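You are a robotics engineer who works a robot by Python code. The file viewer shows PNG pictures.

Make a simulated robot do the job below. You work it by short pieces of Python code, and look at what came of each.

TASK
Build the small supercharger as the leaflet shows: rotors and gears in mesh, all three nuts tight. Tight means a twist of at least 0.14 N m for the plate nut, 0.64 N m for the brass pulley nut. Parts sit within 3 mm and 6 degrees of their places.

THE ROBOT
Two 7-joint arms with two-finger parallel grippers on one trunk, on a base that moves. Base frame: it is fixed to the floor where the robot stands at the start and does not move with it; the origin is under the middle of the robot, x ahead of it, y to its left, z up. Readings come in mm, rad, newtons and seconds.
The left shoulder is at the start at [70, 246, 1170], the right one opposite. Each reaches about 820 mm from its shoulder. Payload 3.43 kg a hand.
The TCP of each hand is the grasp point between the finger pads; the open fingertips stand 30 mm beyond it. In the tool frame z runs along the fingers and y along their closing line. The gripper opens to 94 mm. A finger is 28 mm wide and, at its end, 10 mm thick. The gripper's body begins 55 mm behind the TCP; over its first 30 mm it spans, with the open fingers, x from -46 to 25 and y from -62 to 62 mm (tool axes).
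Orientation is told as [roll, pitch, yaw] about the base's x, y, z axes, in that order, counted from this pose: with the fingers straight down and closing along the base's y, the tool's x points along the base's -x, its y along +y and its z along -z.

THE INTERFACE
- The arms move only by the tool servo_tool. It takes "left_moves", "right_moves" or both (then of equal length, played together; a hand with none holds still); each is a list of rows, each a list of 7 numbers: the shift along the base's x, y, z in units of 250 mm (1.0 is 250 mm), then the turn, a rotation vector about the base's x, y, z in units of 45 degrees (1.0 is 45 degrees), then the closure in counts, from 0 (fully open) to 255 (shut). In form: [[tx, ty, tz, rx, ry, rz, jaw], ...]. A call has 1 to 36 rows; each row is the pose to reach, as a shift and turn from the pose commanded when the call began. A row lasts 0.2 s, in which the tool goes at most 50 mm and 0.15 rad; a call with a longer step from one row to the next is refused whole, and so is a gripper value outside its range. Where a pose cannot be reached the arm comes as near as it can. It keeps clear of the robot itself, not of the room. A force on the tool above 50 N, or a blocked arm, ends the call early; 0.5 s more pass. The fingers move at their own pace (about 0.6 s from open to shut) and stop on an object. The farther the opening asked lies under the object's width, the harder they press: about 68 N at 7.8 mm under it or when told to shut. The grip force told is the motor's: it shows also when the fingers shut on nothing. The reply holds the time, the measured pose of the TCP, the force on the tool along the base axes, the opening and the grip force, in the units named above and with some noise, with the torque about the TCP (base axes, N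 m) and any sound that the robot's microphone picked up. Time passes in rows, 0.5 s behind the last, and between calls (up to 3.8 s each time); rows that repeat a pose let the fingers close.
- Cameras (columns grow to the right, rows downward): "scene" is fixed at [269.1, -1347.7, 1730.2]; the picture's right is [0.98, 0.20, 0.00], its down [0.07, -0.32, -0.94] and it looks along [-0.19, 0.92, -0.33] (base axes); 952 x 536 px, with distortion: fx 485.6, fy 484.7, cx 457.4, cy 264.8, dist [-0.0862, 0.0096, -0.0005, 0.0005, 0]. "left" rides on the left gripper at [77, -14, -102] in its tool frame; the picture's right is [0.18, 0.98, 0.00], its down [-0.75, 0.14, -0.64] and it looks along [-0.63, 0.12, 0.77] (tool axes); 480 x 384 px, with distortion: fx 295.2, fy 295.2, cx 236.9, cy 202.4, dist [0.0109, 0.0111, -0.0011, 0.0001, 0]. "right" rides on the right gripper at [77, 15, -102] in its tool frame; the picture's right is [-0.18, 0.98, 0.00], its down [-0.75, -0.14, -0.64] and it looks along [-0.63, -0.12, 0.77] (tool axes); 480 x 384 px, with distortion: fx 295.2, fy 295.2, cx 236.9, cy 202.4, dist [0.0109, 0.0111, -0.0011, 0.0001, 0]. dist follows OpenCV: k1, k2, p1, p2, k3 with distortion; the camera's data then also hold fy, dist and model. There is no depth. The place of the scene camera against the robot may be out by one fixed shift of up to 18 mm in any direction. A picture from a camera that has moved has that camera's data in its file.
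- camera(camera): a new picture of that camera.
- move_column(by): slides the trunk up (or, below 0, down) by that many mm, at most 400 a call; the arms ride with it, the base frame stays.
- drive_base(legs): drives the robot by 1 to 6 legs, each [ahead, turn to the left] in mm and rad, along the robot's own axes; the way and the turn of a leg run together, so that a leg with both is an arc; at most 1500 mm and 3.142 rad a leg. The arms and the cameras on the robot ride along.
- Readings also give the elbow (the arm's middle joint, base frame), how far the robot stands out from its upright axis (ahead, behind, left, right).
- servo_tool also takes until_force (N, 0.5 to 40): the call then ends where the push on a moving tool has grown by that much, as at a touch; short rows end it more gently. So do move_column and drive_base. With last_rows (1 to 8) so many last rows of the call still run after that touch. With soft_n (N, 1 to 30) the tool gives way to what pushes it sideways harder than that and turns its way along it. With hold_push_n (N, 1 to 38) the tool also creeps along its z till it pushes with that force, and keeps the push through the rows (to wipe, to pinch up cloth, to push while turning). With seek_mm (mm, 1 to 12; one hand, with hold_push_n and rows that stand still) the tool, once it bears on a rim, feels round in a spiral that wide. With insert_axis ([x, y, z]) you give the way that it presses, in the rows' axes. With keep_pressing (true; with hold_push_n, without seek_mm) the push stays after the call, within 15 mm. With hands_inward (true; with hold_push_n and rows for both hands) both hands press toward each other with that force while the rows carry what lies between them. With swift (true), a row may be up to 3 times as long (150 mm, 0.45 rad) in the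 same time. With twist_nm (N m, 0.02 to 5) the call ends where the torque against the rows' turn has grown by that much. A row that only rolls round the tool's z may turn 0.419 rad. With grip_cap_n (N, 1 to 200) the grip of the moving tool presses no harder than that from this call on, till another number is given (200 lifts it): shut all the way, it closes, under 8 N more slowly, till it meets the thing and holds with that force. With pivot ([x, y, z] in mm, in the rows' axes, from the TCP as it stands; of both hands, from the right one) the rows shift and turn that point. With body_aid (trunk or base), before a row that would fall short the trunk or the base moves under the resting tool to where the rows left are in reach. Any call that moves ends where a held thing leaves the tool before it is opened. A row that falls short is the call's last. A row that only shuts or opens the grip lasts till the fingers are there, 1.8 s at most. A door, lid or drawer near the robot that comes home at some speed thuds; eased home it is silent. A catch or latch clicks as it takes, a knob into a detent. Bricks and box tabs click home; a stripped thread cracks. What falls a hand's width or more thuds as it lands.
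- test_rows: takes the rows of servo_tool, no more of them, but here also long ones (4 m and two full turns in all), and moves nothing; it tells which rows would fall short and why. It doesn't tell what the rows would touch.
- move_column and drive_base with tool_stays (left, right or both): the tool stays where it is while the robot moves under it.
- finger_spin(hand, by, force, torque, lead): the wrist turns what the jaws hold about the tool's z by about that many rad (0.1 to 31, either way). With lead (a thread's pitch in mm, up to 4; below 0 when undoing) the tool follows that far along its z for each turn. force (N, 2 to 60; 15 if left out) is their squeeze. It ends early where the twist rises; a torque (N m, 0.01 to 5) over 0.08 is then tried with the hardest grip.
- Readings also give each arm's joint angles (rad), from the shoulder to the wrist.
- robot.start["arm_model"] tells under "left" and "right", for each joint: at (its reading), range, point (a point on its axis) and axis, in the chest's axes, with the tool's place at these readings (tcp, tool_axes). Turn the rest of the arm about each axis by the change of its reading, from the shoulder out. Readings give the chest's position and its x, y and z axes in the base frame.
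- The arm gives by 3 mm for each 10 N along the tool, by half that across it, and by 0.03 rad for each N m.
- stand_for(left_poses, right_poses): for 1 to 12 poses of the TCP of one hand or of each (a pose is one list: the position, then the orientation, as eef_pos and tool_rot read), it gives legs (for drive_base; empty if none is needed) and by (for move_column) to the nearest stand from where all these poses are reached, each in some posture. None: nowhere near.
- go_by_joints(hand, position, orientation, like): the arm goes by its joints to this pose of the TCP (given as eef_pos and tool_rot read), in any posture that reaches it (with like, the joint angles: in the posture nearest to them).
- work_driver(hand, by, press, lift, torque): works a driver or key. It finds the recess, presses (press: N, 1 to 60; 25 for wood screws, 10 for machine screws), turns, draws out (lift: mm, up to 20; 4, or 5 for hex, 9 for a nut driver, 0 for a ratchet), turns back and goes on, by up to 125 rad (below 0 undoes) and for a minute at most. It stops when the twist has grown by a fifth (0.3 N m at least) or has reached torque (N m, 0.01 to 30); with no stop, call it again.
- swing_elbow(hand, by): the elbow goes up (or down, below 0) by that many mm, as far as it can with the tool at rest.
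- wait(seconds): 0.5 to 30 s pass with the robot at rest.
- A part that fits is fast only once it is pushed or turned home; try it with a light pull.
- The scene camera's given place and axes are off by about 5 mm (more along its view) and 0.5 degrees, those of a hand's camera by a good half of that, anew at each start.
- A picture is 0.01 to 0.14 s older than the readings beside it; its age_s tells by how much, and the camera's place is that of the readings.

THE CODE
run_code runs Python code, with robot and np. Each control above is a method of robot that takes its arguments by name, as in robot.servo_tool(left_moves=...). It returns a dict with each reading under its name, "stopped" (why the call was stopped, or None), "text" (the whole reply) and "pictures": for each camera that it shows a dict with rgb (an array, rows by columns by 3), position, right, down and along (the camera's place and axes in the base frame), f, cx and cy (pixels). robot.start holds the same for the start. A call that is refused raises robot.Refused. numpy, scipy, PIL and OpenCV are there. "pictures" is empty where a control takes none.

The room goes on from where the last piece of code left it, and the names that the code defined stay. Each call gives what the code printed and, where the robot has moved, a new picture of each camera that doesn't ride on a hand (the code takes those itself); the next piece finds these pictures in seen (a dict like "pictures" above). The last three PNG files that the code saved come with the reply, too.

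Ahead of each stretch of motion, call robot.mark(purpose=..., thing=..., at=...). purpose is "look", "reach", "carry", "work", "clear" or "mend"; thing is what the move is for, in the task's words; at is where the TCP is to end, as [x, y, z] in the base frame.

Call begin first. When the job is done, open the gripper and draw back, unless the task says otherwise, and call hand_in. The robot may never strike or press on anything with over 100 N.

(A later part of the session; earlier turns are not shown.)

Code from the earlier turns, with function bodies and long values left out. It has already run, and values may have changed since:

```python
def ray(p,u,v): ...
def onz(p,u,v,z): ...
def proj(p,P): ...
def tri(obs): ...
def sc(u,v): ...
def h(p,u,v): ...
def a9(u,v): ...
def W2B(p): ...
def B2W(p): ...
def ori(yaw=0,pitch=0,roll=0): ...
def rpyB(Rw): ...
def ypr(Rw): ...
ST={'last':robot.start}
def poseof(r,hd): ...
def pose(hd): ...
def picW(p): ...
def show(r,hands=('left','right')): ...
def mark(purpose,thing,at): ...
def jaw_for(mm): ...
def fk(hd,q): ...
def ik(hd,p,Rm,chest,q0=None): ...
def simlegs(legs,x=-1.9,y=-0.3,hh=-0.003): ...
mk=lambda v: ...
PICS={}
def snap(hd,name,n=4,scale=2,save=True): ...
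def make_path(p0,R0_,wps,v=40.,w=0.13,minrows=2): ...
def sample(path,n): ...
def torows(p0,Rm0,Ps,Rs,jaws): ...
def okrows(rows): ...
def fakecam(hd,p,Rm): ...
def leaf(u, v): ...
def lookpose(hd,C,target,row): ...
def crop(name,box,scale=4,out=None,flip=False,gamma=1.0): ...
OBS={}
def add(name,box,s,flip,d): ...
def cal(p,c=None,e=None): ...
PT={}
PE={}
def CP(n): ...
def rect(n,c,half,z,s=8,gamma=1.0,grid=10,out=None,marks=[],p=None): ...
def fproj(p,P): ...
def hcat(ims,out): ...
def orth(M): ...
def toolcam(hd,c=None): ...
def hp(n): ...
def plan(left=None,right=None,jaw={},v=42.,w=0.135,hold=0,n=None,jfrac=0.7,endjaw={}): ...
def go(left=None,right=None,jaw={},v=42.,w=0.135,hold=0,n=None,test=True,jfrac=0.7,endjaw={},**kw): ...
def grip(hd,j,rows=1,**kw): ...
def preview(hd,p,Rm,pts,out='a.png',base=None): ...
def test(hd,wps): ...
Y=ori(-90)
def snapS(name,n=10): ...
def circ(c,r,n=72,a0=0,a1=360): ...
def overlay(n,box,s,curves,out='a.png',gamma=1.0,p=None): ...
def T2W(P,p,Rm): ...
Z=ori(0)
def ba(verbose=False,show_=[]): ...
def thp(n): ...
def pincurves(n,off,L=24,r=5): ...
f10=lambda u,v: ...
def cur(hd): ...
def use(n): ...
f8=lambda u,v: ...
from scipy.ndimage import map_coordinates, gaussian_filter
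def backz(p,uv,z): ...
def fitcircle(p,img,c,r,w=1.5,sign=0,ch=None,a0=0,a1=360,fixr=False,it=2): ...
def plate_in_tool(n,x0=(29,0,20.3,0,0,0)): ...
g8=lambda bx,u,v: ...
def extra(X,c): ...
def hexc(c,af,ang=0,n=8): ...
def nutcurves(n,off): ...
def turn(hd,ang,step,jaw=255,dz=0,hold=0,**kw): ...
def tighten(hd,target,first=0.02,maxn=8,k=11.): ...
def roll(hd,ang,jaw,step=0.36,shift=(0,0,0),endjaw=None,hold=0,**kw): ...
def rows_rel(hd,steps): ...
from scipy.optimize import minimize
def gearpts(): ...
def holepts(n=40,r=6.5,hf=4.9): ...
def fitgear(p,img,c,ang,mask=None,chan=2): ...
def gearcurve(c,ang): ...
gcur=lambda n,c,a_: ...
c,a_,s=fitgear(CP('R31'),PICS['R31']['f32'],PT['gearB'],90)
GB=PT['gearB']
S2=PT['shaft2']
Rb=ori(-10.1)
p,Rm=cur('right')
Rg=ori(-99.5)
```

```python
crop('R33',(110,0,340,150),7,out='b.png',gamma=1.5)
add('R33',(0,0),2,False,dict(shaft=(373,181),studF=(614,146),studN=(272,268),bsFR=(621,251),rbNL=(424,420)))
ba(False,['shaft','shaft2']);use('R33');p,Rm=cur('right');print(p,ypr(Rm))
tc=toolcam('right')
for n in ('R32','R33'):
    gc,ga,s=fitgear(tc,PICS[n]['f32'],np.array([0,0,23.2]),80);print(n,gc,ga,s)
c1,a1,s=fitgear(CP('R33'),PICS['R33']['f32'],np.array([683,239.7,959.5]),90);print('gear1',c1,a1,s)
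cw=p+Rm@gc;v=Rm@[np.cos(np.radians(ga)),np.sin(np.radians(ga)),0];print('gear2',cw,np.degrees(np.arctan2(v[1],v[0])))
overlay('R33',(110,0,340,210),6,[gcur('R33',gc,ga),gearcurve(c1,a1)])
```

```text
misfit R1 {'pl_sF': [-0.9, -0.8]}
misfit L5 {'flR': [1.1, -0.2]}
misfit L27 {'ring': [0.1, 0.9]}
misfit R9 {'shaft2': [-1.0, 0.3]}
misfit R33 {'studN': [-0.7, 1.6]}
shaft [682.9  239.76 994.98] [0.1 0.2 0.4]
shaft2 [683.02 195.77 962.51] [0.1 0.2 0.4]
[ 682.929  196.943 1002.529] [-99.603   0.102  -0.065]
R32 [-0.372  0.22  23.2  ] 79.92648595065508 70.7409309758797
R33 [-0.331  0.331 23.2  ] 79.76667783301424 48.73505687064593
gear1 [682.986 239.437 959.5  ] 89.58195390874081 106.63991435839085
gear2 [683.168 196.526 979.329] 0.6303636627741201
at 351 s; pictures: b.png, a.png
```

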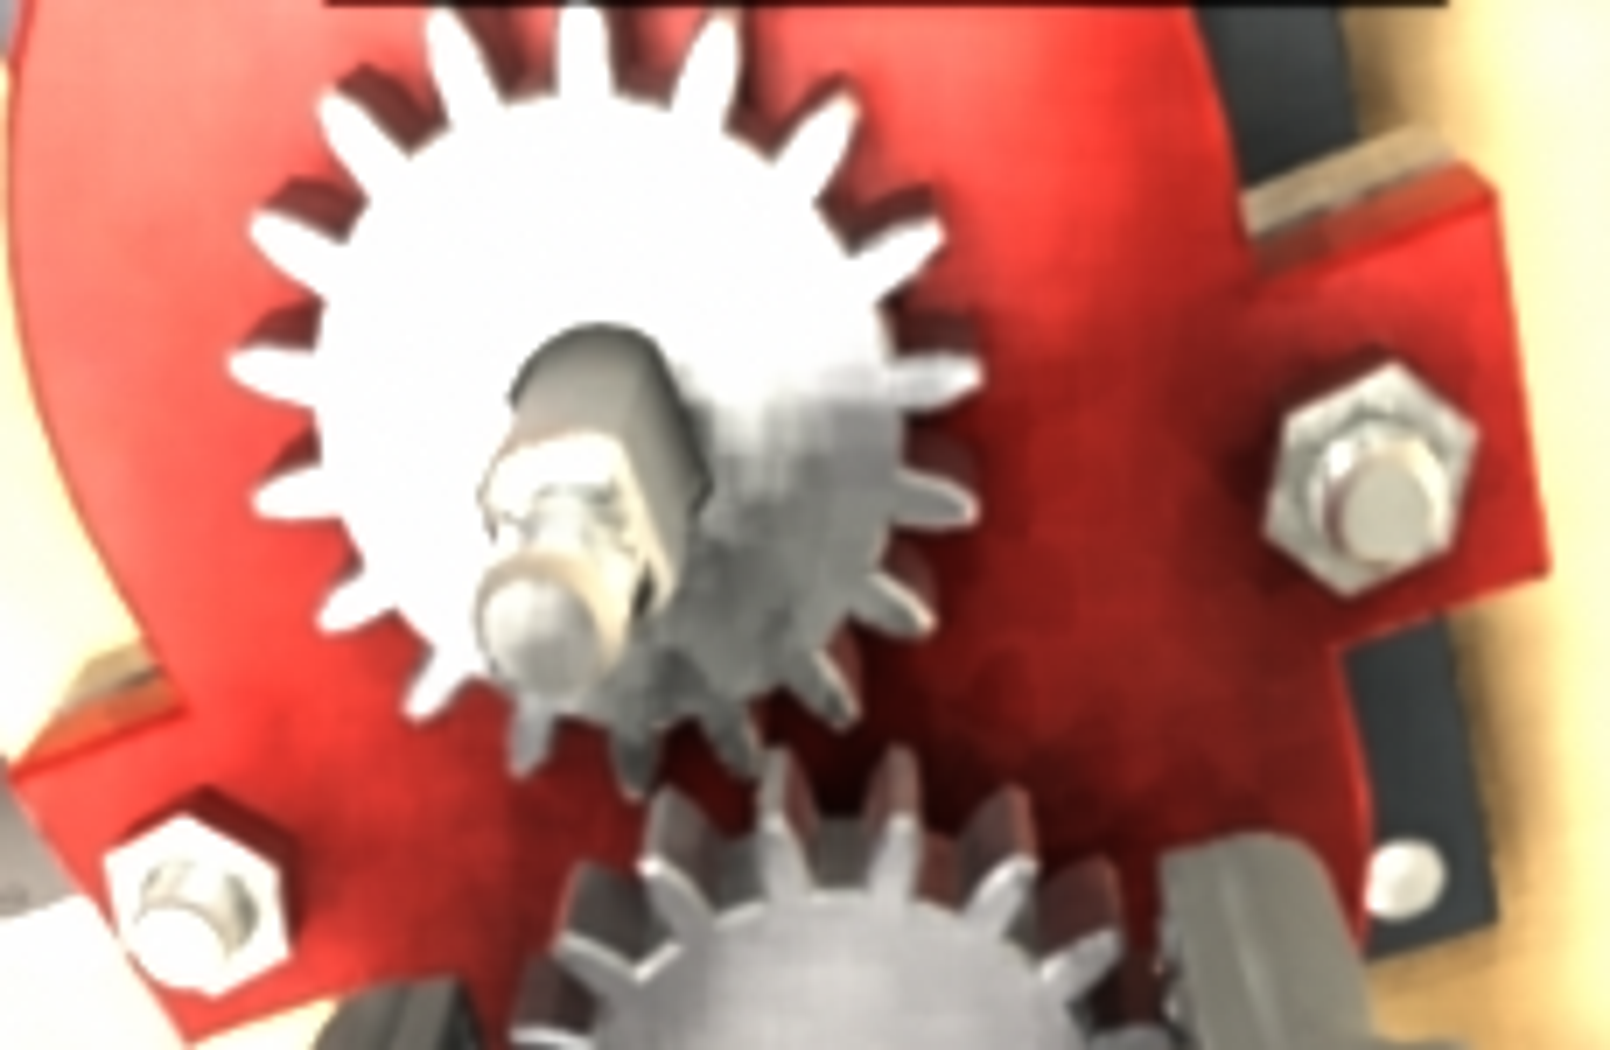

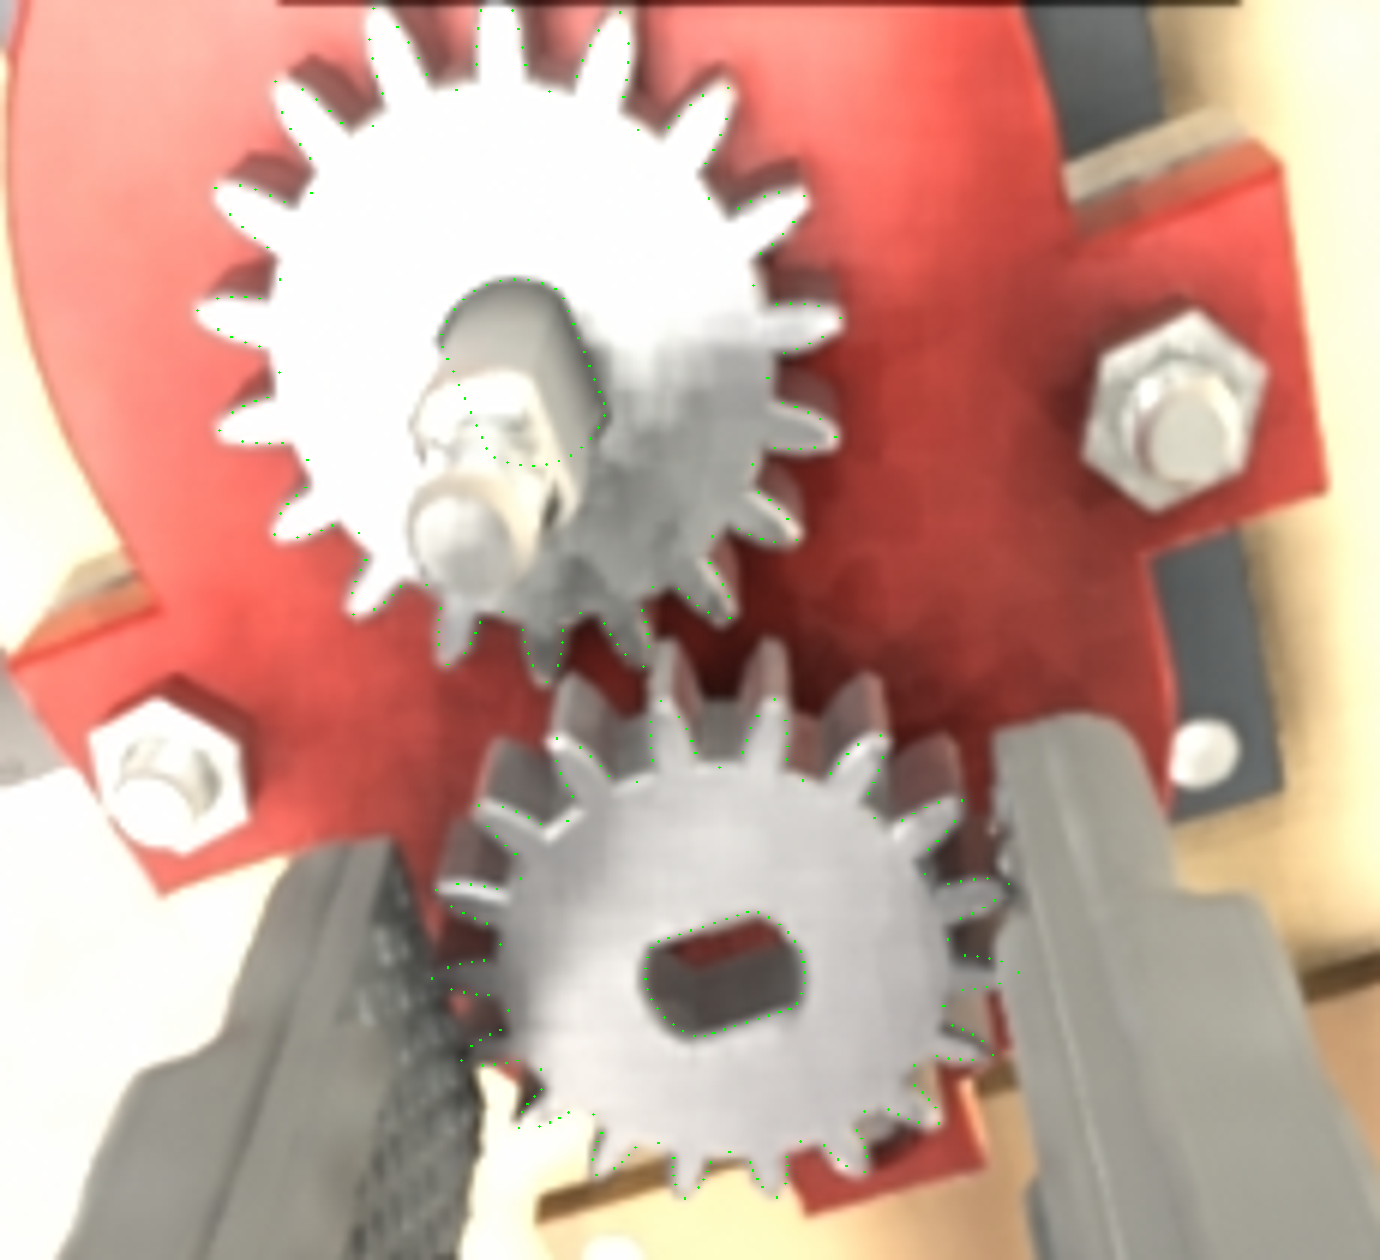

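```python
del OBS[('R33','studN')]
Rg=ori(-99.4)
r=go(right=[((682.76,196.05,1000),Rg),((682.76,196.05,976),Rg)],v=2.5,until_force=5)
snap('right','R34',8)
```

```text
t 353.7 stopped: stopped in row 12 (right hand): the force on the tool changed by as much as was asked; the commanded pose now lies on the row's line, as far along as the tool got
  right [682.2 196.9 983.4] ypr [-99.5   0.1  -0.1] F [ 0.9 -0.5 -0.1] T [ 0.03 -0.02  0.01] open 46.4 grip 68.5 q [ 1.7   0.4   1.44  1.88  1.12  1.75 -0.47]
  > right joints allow a turn about the tool's z of: [4.363, -2.618]
  > stopped in row 12 (right hand): the force on the tool changed by as much as was asked; the commanded pose now lies on the row's line, as far along as the tool got
   cam-pose right [682.7 197.  982.5] [-99.52   0.05  -0.09]
at 354 s; pictures: scene, R34.png
```

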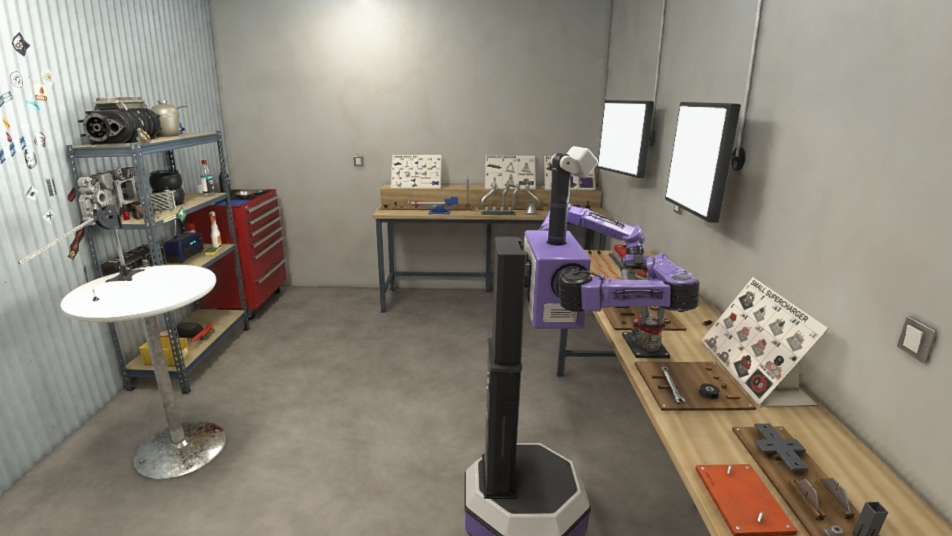

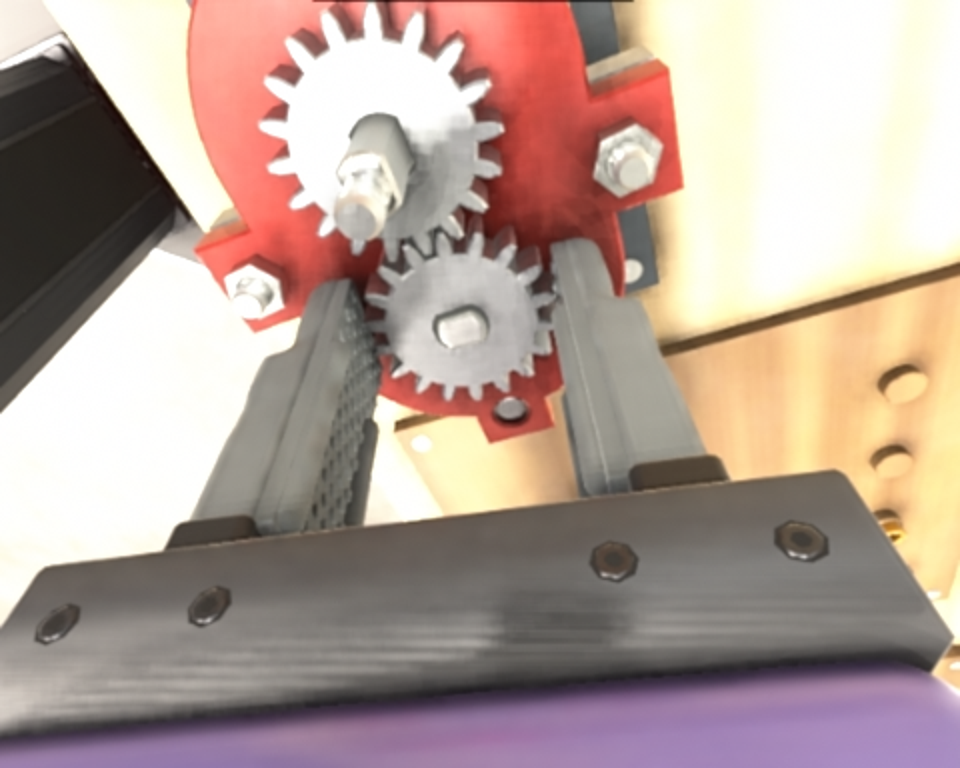

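```python
p,Rm=cur('right');PU=PT['pulley']
mark('clear','the second gear',p+[0,0,30])
grip('right',jaw_for(53))
mark('reach','the pulley',(PU[0],PU[1],892))
Rp=ori(-75)
go(right=[(p+[0,0,20],Rm),(p+[6,-25,38],Rm),((745,-15,995),ori(-83)),((770,-103,965),ori(-76)),((PU[0],PU[1],942),Rp)],jaw={'right':jaw_for(76)},jfrac=1,hold=2)
snap('right','R35',8);snap('left','L38',8,save=False)
crop('L38',(150,130,275,215),10,flip=True,out='a.png')
```

```text
t 354.3 stopped: None
  right [681.8 194.9 983.4] ypr [-99.5   0.1   0. ] F [-0.6  0.1  0.5] T [-0.01 -0.01 -0.01] open 52.7 grip 0.1 q [ 1.7   0.41  1.44  1.88  1.12  1.75 -0.47]
  > right joints allow a turn about the tool's z of: [4.363, -2.618]
t 357.1 stopped: None
  right [ 773.7 -112.8  943.6] ypr [-74.8  -0.5  -0.1] F [-0.7 -0.3 -0.6] T [-0.   -0.01  0.03] open 75.6 grip 0.0 q [ 1.8   1.12  1.18  1.8   1.14  1.63 -1.65]
  > right joints allow a turn about the tool's z of: [4.712, -1.396]
   cam-pose right [ 773.6 -111.9  942.9] [-74.82  -0.53  -0.05]
at 357 s; pictures: scene, R35.png, a.png
```

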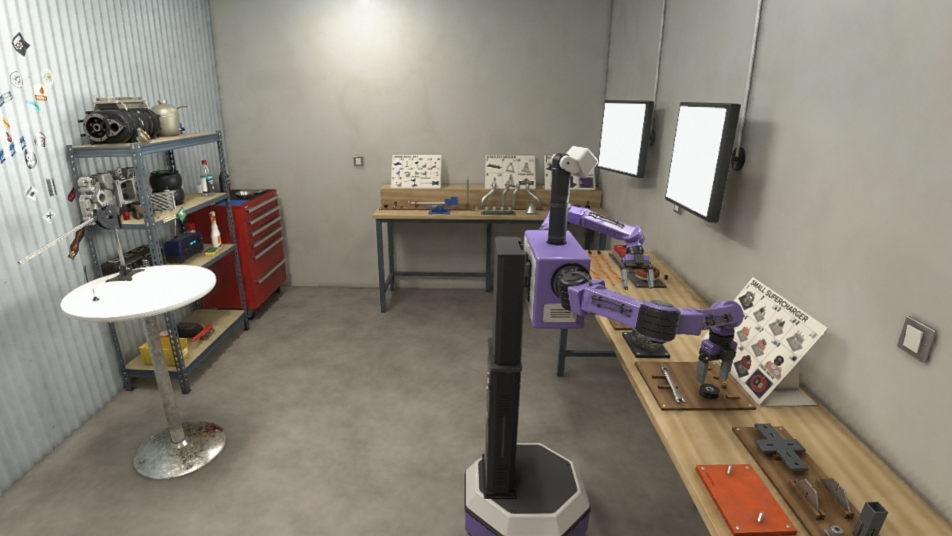

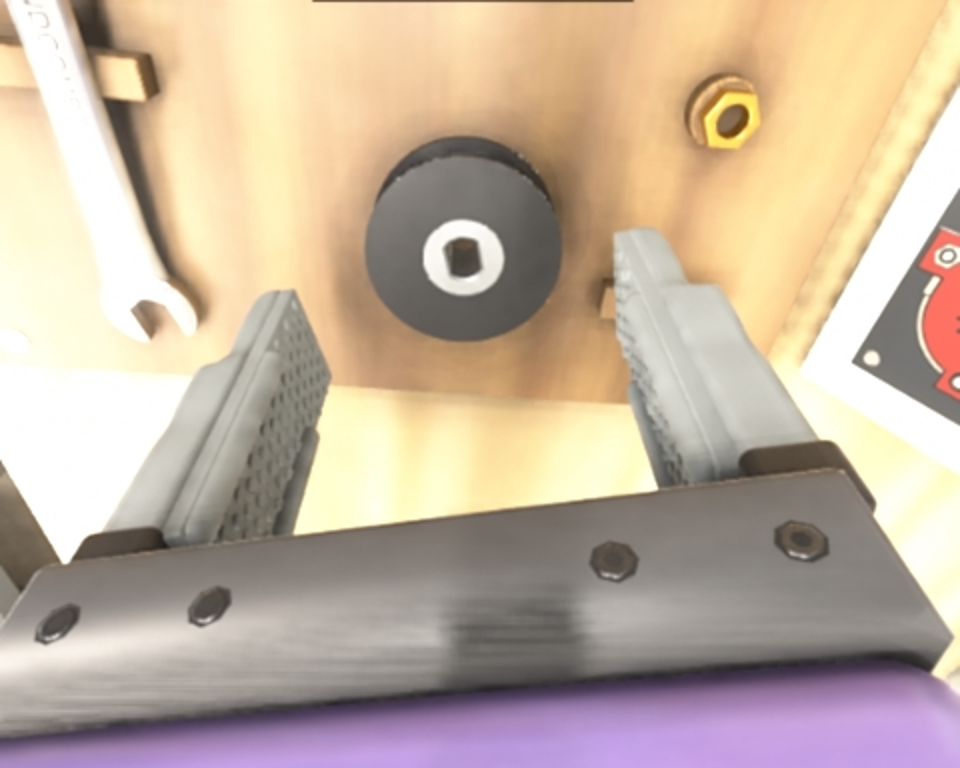

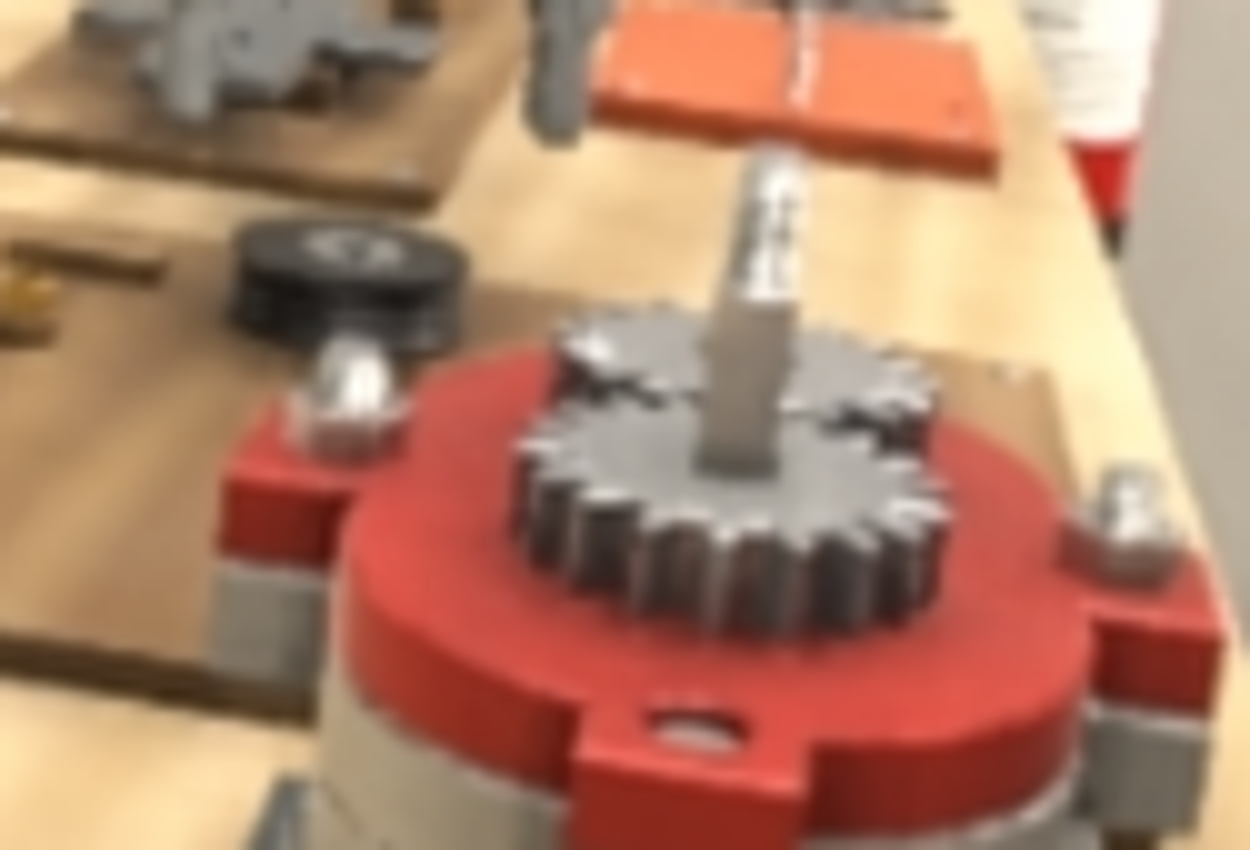

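```python
def fithole(p,img,c,ang,r=6.5,hf=4.9):
    g=gaussian_filter(np.asarray(img,float).mean(2),0.3)
    I=holepts(60,r+.6,hf+.6);O=holepts(60,r-.6,hf-.6)
    def sc_(x):
        t=x[2]/8;Rm=np.array([[np.cos(t),-np.sin(t)],[np.sin(t),np.cos(t)]]);v=[]
        for Q in (I,O):
            Q=Q@Rm.T+x[:2];uv=fproj(p,np.c_[Q,np.full(len(Q),c[2])]);v.append(map_coordinates(g,[uv[:,1],uv[:,0]],order=3))
        return -(v[0]-v[1]).mean()
    x0=np.array([c[0],c[1],np.radians(ang)*8])
    s=minimize(sc_,x0,method='Nelder-Mead',options=dict(initial_simplex=x0+np.vstack([np.zeros(3),.5*np.eye(3)]),xatol=.005,fatol=.001))
    return np.array([s.x[0],s.x[1],c[2]]),np.degrees(s.x[2]/8),-s.fun
def holecurve(c,ang):
    t=np.radians(ang);Rm=np.array([[np.cos(t),-np.sin(t)],[np.sin(t),np.cos(t)]]);Q=holepts()@Rm.T+c[:2];return np.c_[Q,np.full(len(Q),c[2])]
for n in ('R35','R5'):
    c,rr,e,m=fitcircle(CP(n),PICS[n]['f32'],PT['pulley'],12,w=2,sign=-1,it=3);print(n,c,rr,e);OBS[(n,'pulley')]=tuple(fproj(CP(n),c)[0])
add('R35',(0,0),2,False,dict(nutC=(732,120)))
ba(False,['pulley','nutC']);use('R35');PU=PT['pulley']
for n in ('R35','R5'): print(fithole(CP(n),PICS[n]['f32'],PU,105))
c,pa,s=fithole(CP('R35'),PICS['R35']['f32'],PU,105)
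overlay('R35',(175,60,290,180),9,[holecurve(c,pa),circ(PU,29),circ(PU-[0,0,20.5],29,30,30,180)])
```

```text
R35 [ 773.986 -111.957  881.133] 11.952144224729977 0.006089449447444828
R5 [ 774.53  -114.116  881.133] 12.087242864458707 0.12338826688680182
misfit R1 {'pl_sF': [-0.9, -0.8]}
misfit L5 {'flR': [1.1, -0.1]}
misfit L27 {'ring': [0.1, 0.9]}
misfit R9 {'shaft2': [-1.0, 0.2]}
pulley [ 774.17 -113.37  881.44] [0.3 0.5 0.7]
nutC [842.47 -71.92 873.79] [0.3 0.3 0.5]
(array([ 773.952, -112.911,  881.44 ]), np.float64(105.88350075106585), np.float64(119.77224433978834))
(array([ 773.993, -113.159,  881.44 ]), np.float64(103.53701991971043), np.float64(112.947734858155))
at 357 s; pictures: a.png
```

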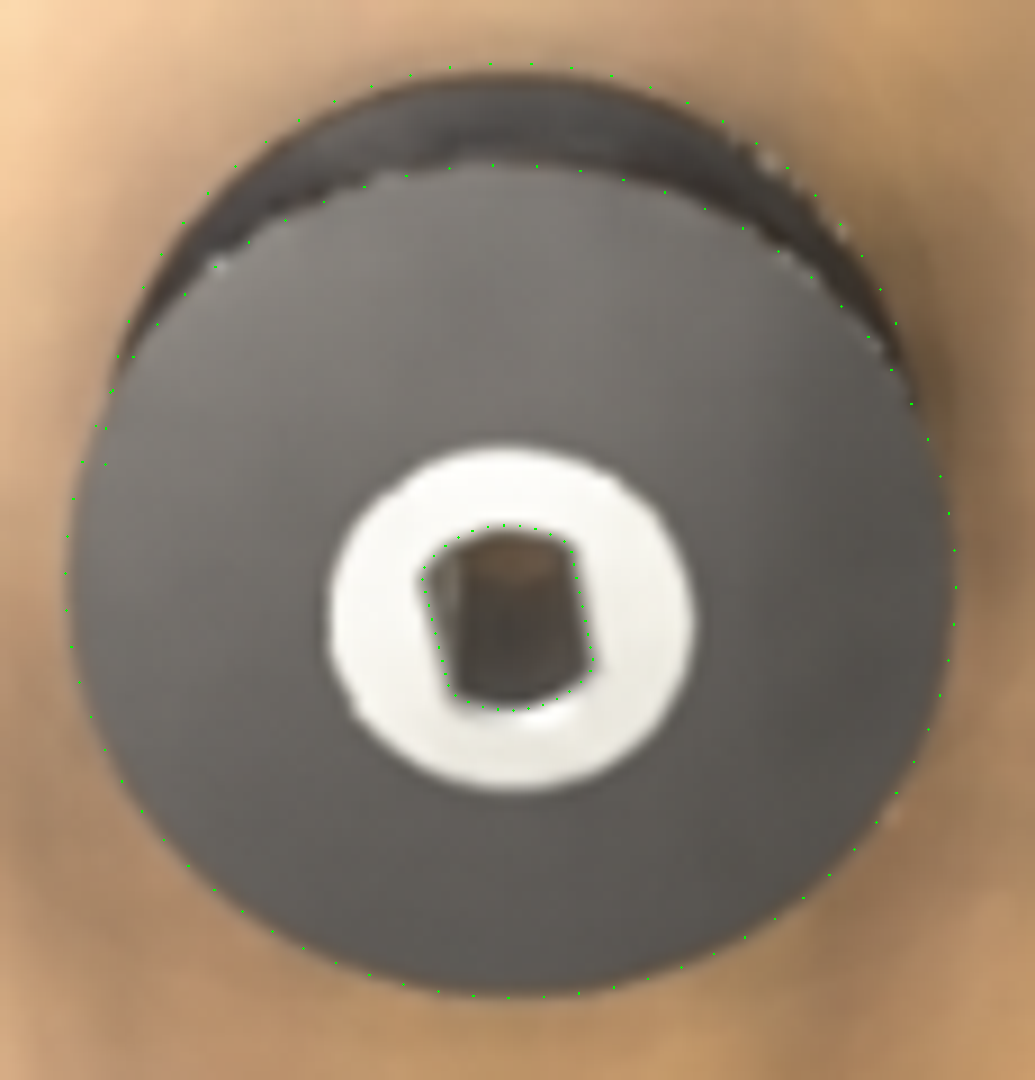

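```python
Rp=ori(-74.6)
go(right=[((774.1,-113.2,892.5),Rp)],jaw={'right':jaw_for(68)},v=14,hold=2,endjaw={'right':255})
snap('right','R36',6,save=False)
assert 55<ST['last']['right_opening']<60
p,Rm=cur('right');S1=np.array([683.0,239.55,995]);WA=PT['washer'];print(WA)
mark('carry','the pulley',(S1[0],S1[1],992))
go(right=[(p+[0,0,18],Rp),((766,-85,975),ori(-77)),((715,110,1046),ori(-86)),((686,225,1047),Y),((S1[0],S1[1],1034),Y)],
   left=[((775,462,975),ori(-90,10)),((WA[0],WA[1],928),Y)],jaw={'left':jaw_for(36)},v=36,hold=3)
snap('right','R37',8);snap('left','L39',8)
```

```text
t 359.5 stopped: None
  right [ 774.5 -113.6  892.9] ypr [-74.3  -0.1  -0.3] F [0.6 0.3 1. ] T [-0.01  0.    0.  ] open 55.9 grip 67.7 q [ 1.7   1.08  1.15  1.76  1.14  1.5  -1.6 ]
  > right joints allow a turn about the tool's z of: [4.712, -1.396]
   cam-pose right [ 774.4 -113.5  892. ] [-74.35  -0.06  -0.35]
[797.132 471.916 862.751]
t 363.0 stopped: None
  left [796.6 471.3 927.1] ypr [-90.2  -0.   -0.2] F [ 0.7 -0.6 -0.5] T [-0.   -0.02 -0.01] open 35.7 grip 0.1 q [ 2.19  0.62  0.52  1.66 -0.72 -1.12 -0.7 ]
  right [ 682.2  238.5 1034.3] ypr [-90.    0.3   0.5] F [ 0.2  0.4 -1.5] T [ 0.01 -0.01  0.  ] open 55.9 grip 67.3 q [ 1.8   0.26  1.48  1.75  1.21  1.82 -0.65]
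  > left joints allow a turn about the tool's z of: [2.618, -4.712]
  > right joints allow a turn about the tool's z of: [4.363, -2.269]
   cam-pose left [797.  472.  927.1] [-90.11  -0.01  -0.12]
   cam-pose right [ 682.4  239.7 1033.7] [-90.08   0.34   0.42]
at 363 s; pictures: scene, R37.png, L39.png
```

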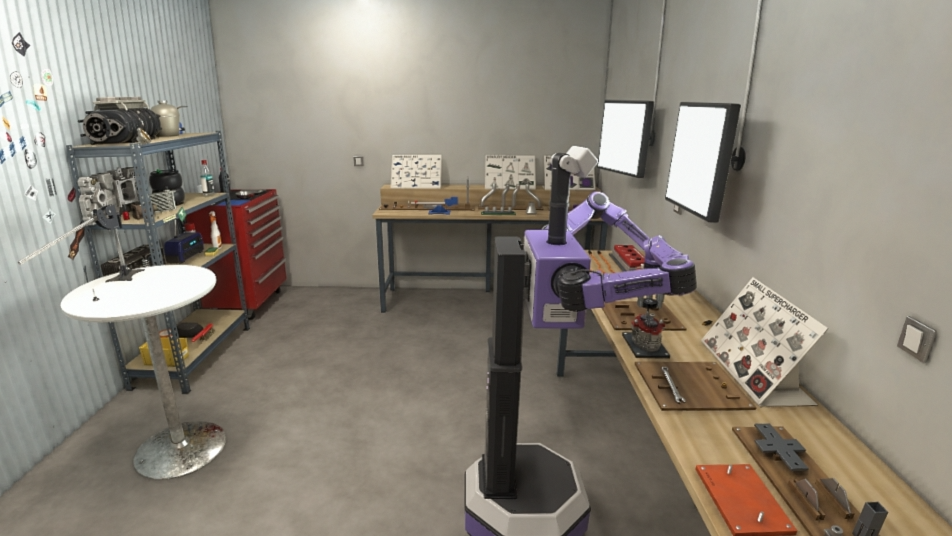

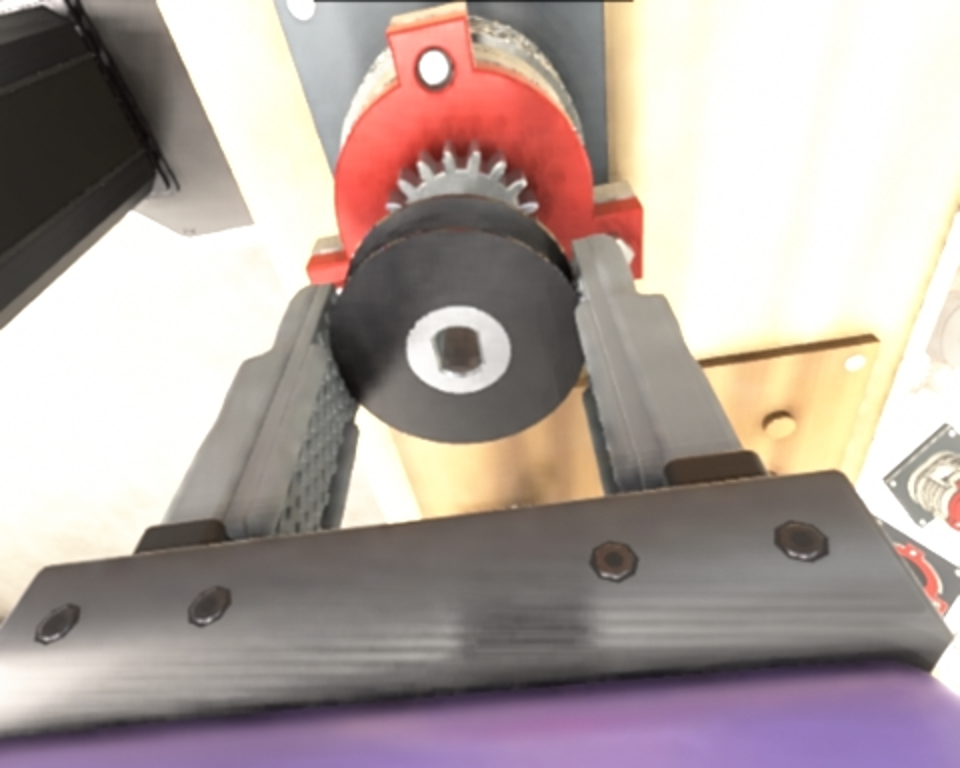

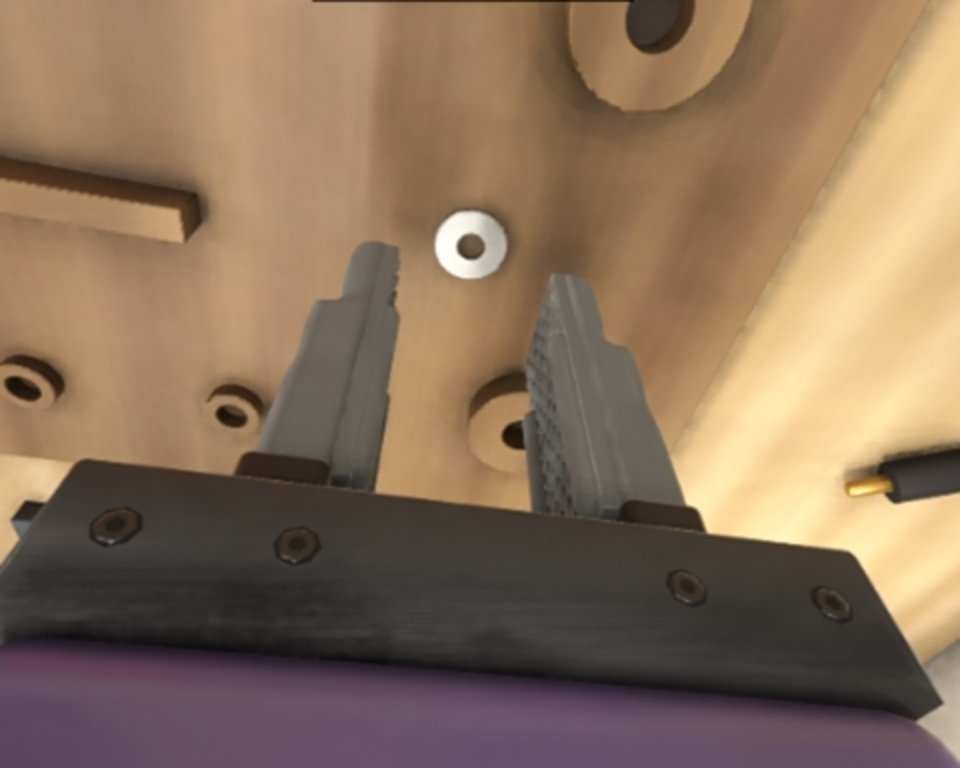

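```python
add('R37',(0,0),2,False,dict(pinL=(435,67),rbFL=(855,362),bsNL=(302,6)))
c1,a1,s=fitgear(CP('R37'),PICS['R37']['f32'],np.array([683,239.5,959.5]),90,mask=lambda Q:Q[:,1]>12);print('gear1 before fix',c1,a1,s)
OBS[('R37','gear1')]=tuple(fproj(CP('R37'),c1)[0])
for n in ('R33','R34'):
    c1,a1,s=fitgear(CP(n),PICS[n]['f32'],np.array([683,239.5,959.5]),90);print(n,c1,a1);OBS[(n,'gear1')]=tuple(fproj(CP(n),c1)[0])
add('R34',(0,0),2,False,dict(pinR=(511,409),rbNL=(421,443),studF=(633,172),shaft=(353,219)))
ba(False,['gear1','shaft']);use('R37');p,Rm=cur('right');print(p,ypr(Rm))
tc=toolcam('right')
for n in ('R36','R37'):
    c,rr,e,m=fitcircle(tc,PICS[n]['f32'],(0,0,11),12,w=2,sign=-1,it=3);print(n,c,rr,e)
    print(fitcircle(tc,PICS[n]['f32'],c,29,w=1.5,sign=0,it=3,a0=120,a1=240),fithole(tc,PICS[n]['f32'],c,0))
pc,pa,s=fithole(tc,PICS['R37']['f32'],c,0)
overlay('R37',(160,60,300,230),7,[T2W(x,*thp('R37')) for x in (holecurve(pc,pa),circ(c,29),circ(c+[0,0,20],29,30,-60,60))]+[gearcurve(PT['gear1'],89.6)])
```

```text
gear1 before fix [683.202 242.041 959.5  ] 89.00095153419063 84.59932301305027
R33 [683.205 239.397 959.5  ] 89.55322908290756
R34 [683.502 240.753 959.5  ] 89.64487879070956
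misfit R1 {'pl_sF': [-0.9, -0.8]}
misfit L5 {'flR': [1.1, -0.2]}
misfit L27 {'ring': [0.1, 0.9]}
misfit L29 {'pinR': [1.0, 0.6]}
misfit R9 {'shaft2': [-1.1, 0.2]}
misfit R37 {'pinL': [-0.1, 1.2]}
gear1 [682.05 238.22 954.41] [0.3 0.4 1.4]
shaft [683.   239.9  994.82] [0.1 0.2 0.4]
[ 682.002  239.818 1034.059] [-90.199   0.408   0.377]
R36 [ 0.248 -0.119 11.   ] 12.01865127717034 0.012005798194259398
(array([ 0.057,  0.063, 11.   ]), np.float64(29.098981359168235), 0.011167765202582558, 60) (array([ 0.789, -0.092, 11.   ]), np.float64(1.3111838748625746), np.float64(107.39217014500653))
R37 [ 0.244 -0.144 11.   ] 11.97146154987526 0.12110299498988297
(array([-0.096,  0.139, 11.   ]), np.float64(28.867554426482208), 0.00674151266948364, 60) (array([ 0.808, -0.097, 11.   ]), np.float64(1.3564213719176992), np.float64(105.91839078280296))
at 363 s; pictures: a.png
```

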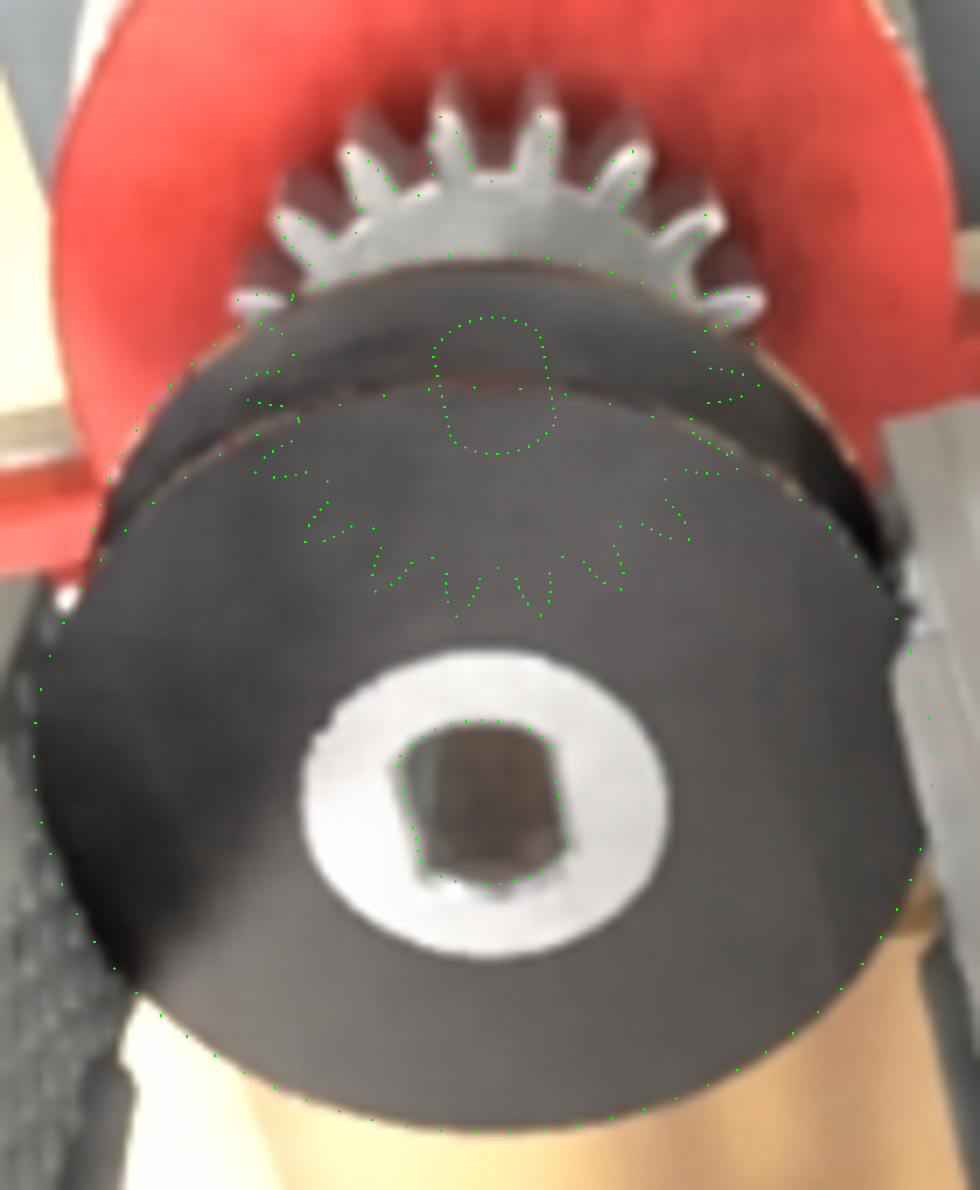

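```python
for k in (('R37','bsNL'),('R29','bsNL'),('R27','rbFL')): OBS.pop(k,None)
_extra1=extra
def extra(X,c):
    r=[_extra1(X,c)]
    if 'gear1' in X: r.append([(X['gear1'][2]-959.6)/0.4,*((X['gear1'][:2]-X['shaft'][:2])/0.3)])
    return np.concatenate(r)
ba(False,['gear1','shaft']);use('R37');p,Rm=cur('right');print(p,ypr(Rm),PE['R37'])
print('pulley bottom',p+Rm@[0.2,0,31])
for k in ('gear1','pinL','rbFL'): print(k,fproj(CP('R37'),PT[k])[0]-OBS[('R37',k)])
```

```text
misfit R1 {'pl_sF': [-0.9, -0.8]}
misfit L5 {'flR': [1.1, -0.1]}
misfit L27 {'ring': [0.1, 0.9]}
misfit L29 {'pinR': [1.0, 0.6]}
misfit R9 {'shaft2': [-1.1, 0.2]}
gear1 [683.04 239.5  959.48] [0.2 0.2 0.4]
shaft [683.   239.91 994.99] [0.1 0.2 0.4]
[ 682.203  239.153 1033.812] [-90.148   0.434   0.357] [-0.112  1.699  0.632  0.001 -0.     0.001]
pulley bottom [ 682.396  239.118 1002.812]
gear1 [0.688 0.322]
pinL [-0.617  0.095]
rbFL [-0.003 -0.182]
at 363 s; pictures: none, as the robot has not moved
```

```python
Rg=ori(-89.6)
r=go(right=[((683.0,239.3,1030),Rg),((683.0,239.3,985),Rg)],v=3.5,until_force=5)
snap('right','R38',8)
```

```text
t 366.6 stopped: stopped in row 15 (right hand): the force on the tool changed by as much as was asked; the commanded pose now lies on the row's line, as far along as the tool got
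  right [683.2 238.9 993.5] ypr [-89.6  -0.1  -0.2] F [-2.4 -0.2 -2.5] T [-0.    0.04  0.  ] open 55.9 grip 67.8 q [ 1.73  0.26  1.44  1.75  1.17  1.75 -0.62]
  > right joints allow a turn about the tool's z of: [4.363, -2.443]
  > stopped in row 15 (right hand): the force on the tool changed by as much as was asked; the commanded pose now lies on the row's line, as far along as the tool got
   cam-pose right [683.5 239.1 992.8] [-89.62  -0.13  -0.23]
at 367 s; pictures: scene, R38.png
```

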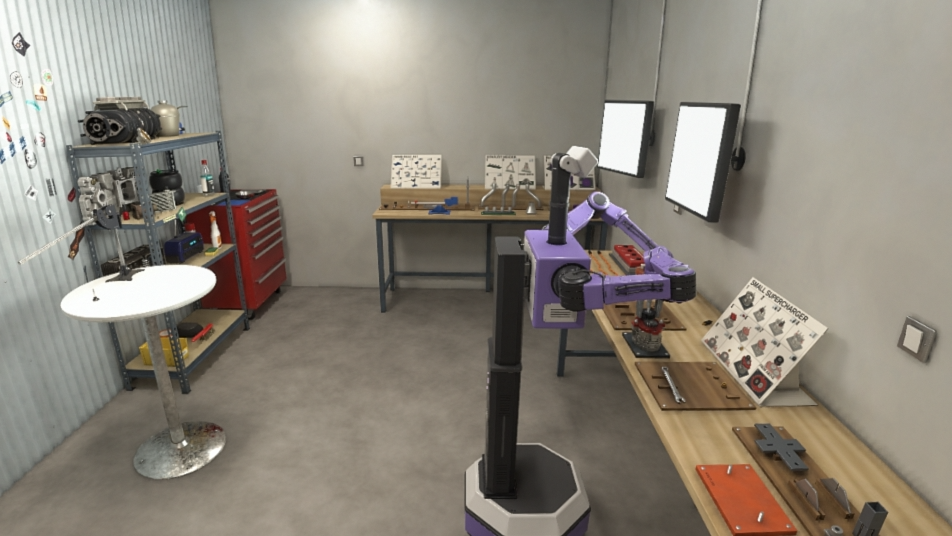

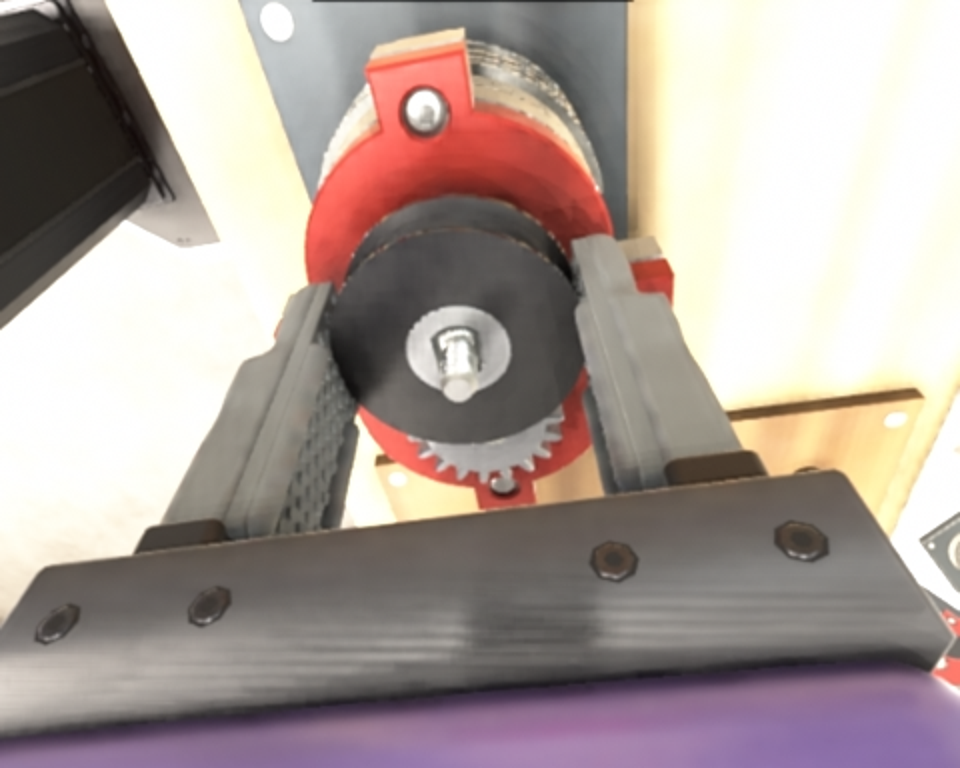

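```python
p,Rm=cur('right');NC=PT['nutC']
mark('clear','the pulley',p+[0,0,45])
grip('right',jaw_for(64))
snap('right','R39',6,save=False)
mark('reach','the brass pulley nut',(NC[0],NC[1],898))
go(right=[(p+[0,0,25],Rm),(p+[5,-16,48],ori(-87)),((775,45,1015),ori(-45)),((835,-60,968),ori(-6)),((NC[0],NC[1],936),Z)],jaw={'right':jaw_for(32)},jfrac=1,hold=2)
snap('right','R40',8)
c,rr,e,m=fitcircle(CP('L39'),PICS['L39']['f32'],PT['washer'],12,w=2,sign=-1,it=3,ch=(0,0,1));print(c,rr,e)
print(fitcircle(CP('L39'),PICS['L39']['f32'],c,4.4,w=1.2,sign=1,it=3,ch=(0,0,1)))
OBS[('L39','washer')]=tuple(fproj(CP('L39'),c)[0])
hcat([overlay(n,(195,140,265,215),9,[],out=None,gamma=1.3) for n in ('R38','R39')],'a.png')
hcat([overlay('L39',(210,95,262,148),12,[],out=None),overlay('L25',(380,160,435,205),12,[],out=None)],'b.png')
```

```text
t 367.2 stopped: None
  right [683.4 238.5 991.8] ypr [-89.6  -0.1  -0.1] F [ 0.8 -0.5 -0.4] T [-0.05  0.02 -0.01] open 64.2 grip 0.0 q [ 1.73  0.26  1.44  1.76  1.17  1.74 -0.62]
  > right joints allow a turn about the tool's z of: [4.363, -2.443]
t 370.7 stopped: None
  right [842.4 -72.2 937.4] ypr [ 0.1 -0.1  0.4] F [-1.1  0.7  0.9] T [-0.01  0.01 -0.01] open 32.4 grip 0.0 q [ 1.8   0.82  1.12  1.49  1.3   1.55 -2.97]
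  > right joints allow a turn about the tool's z of: [6.109, 0.0]
   cam-pose right [842.  -72.6 937.4] [0.1  0.05 0.33]
[797.949 474.002 862.88 ] 10.762962274617644 0.06664787766294378
(array([798.009, 473.755, 862.88 ]), np.float64(4.210394526326323), 0.00961382867547389, 60)
at 371 s; pictures: scene, R40.png, a.png, b.png
```

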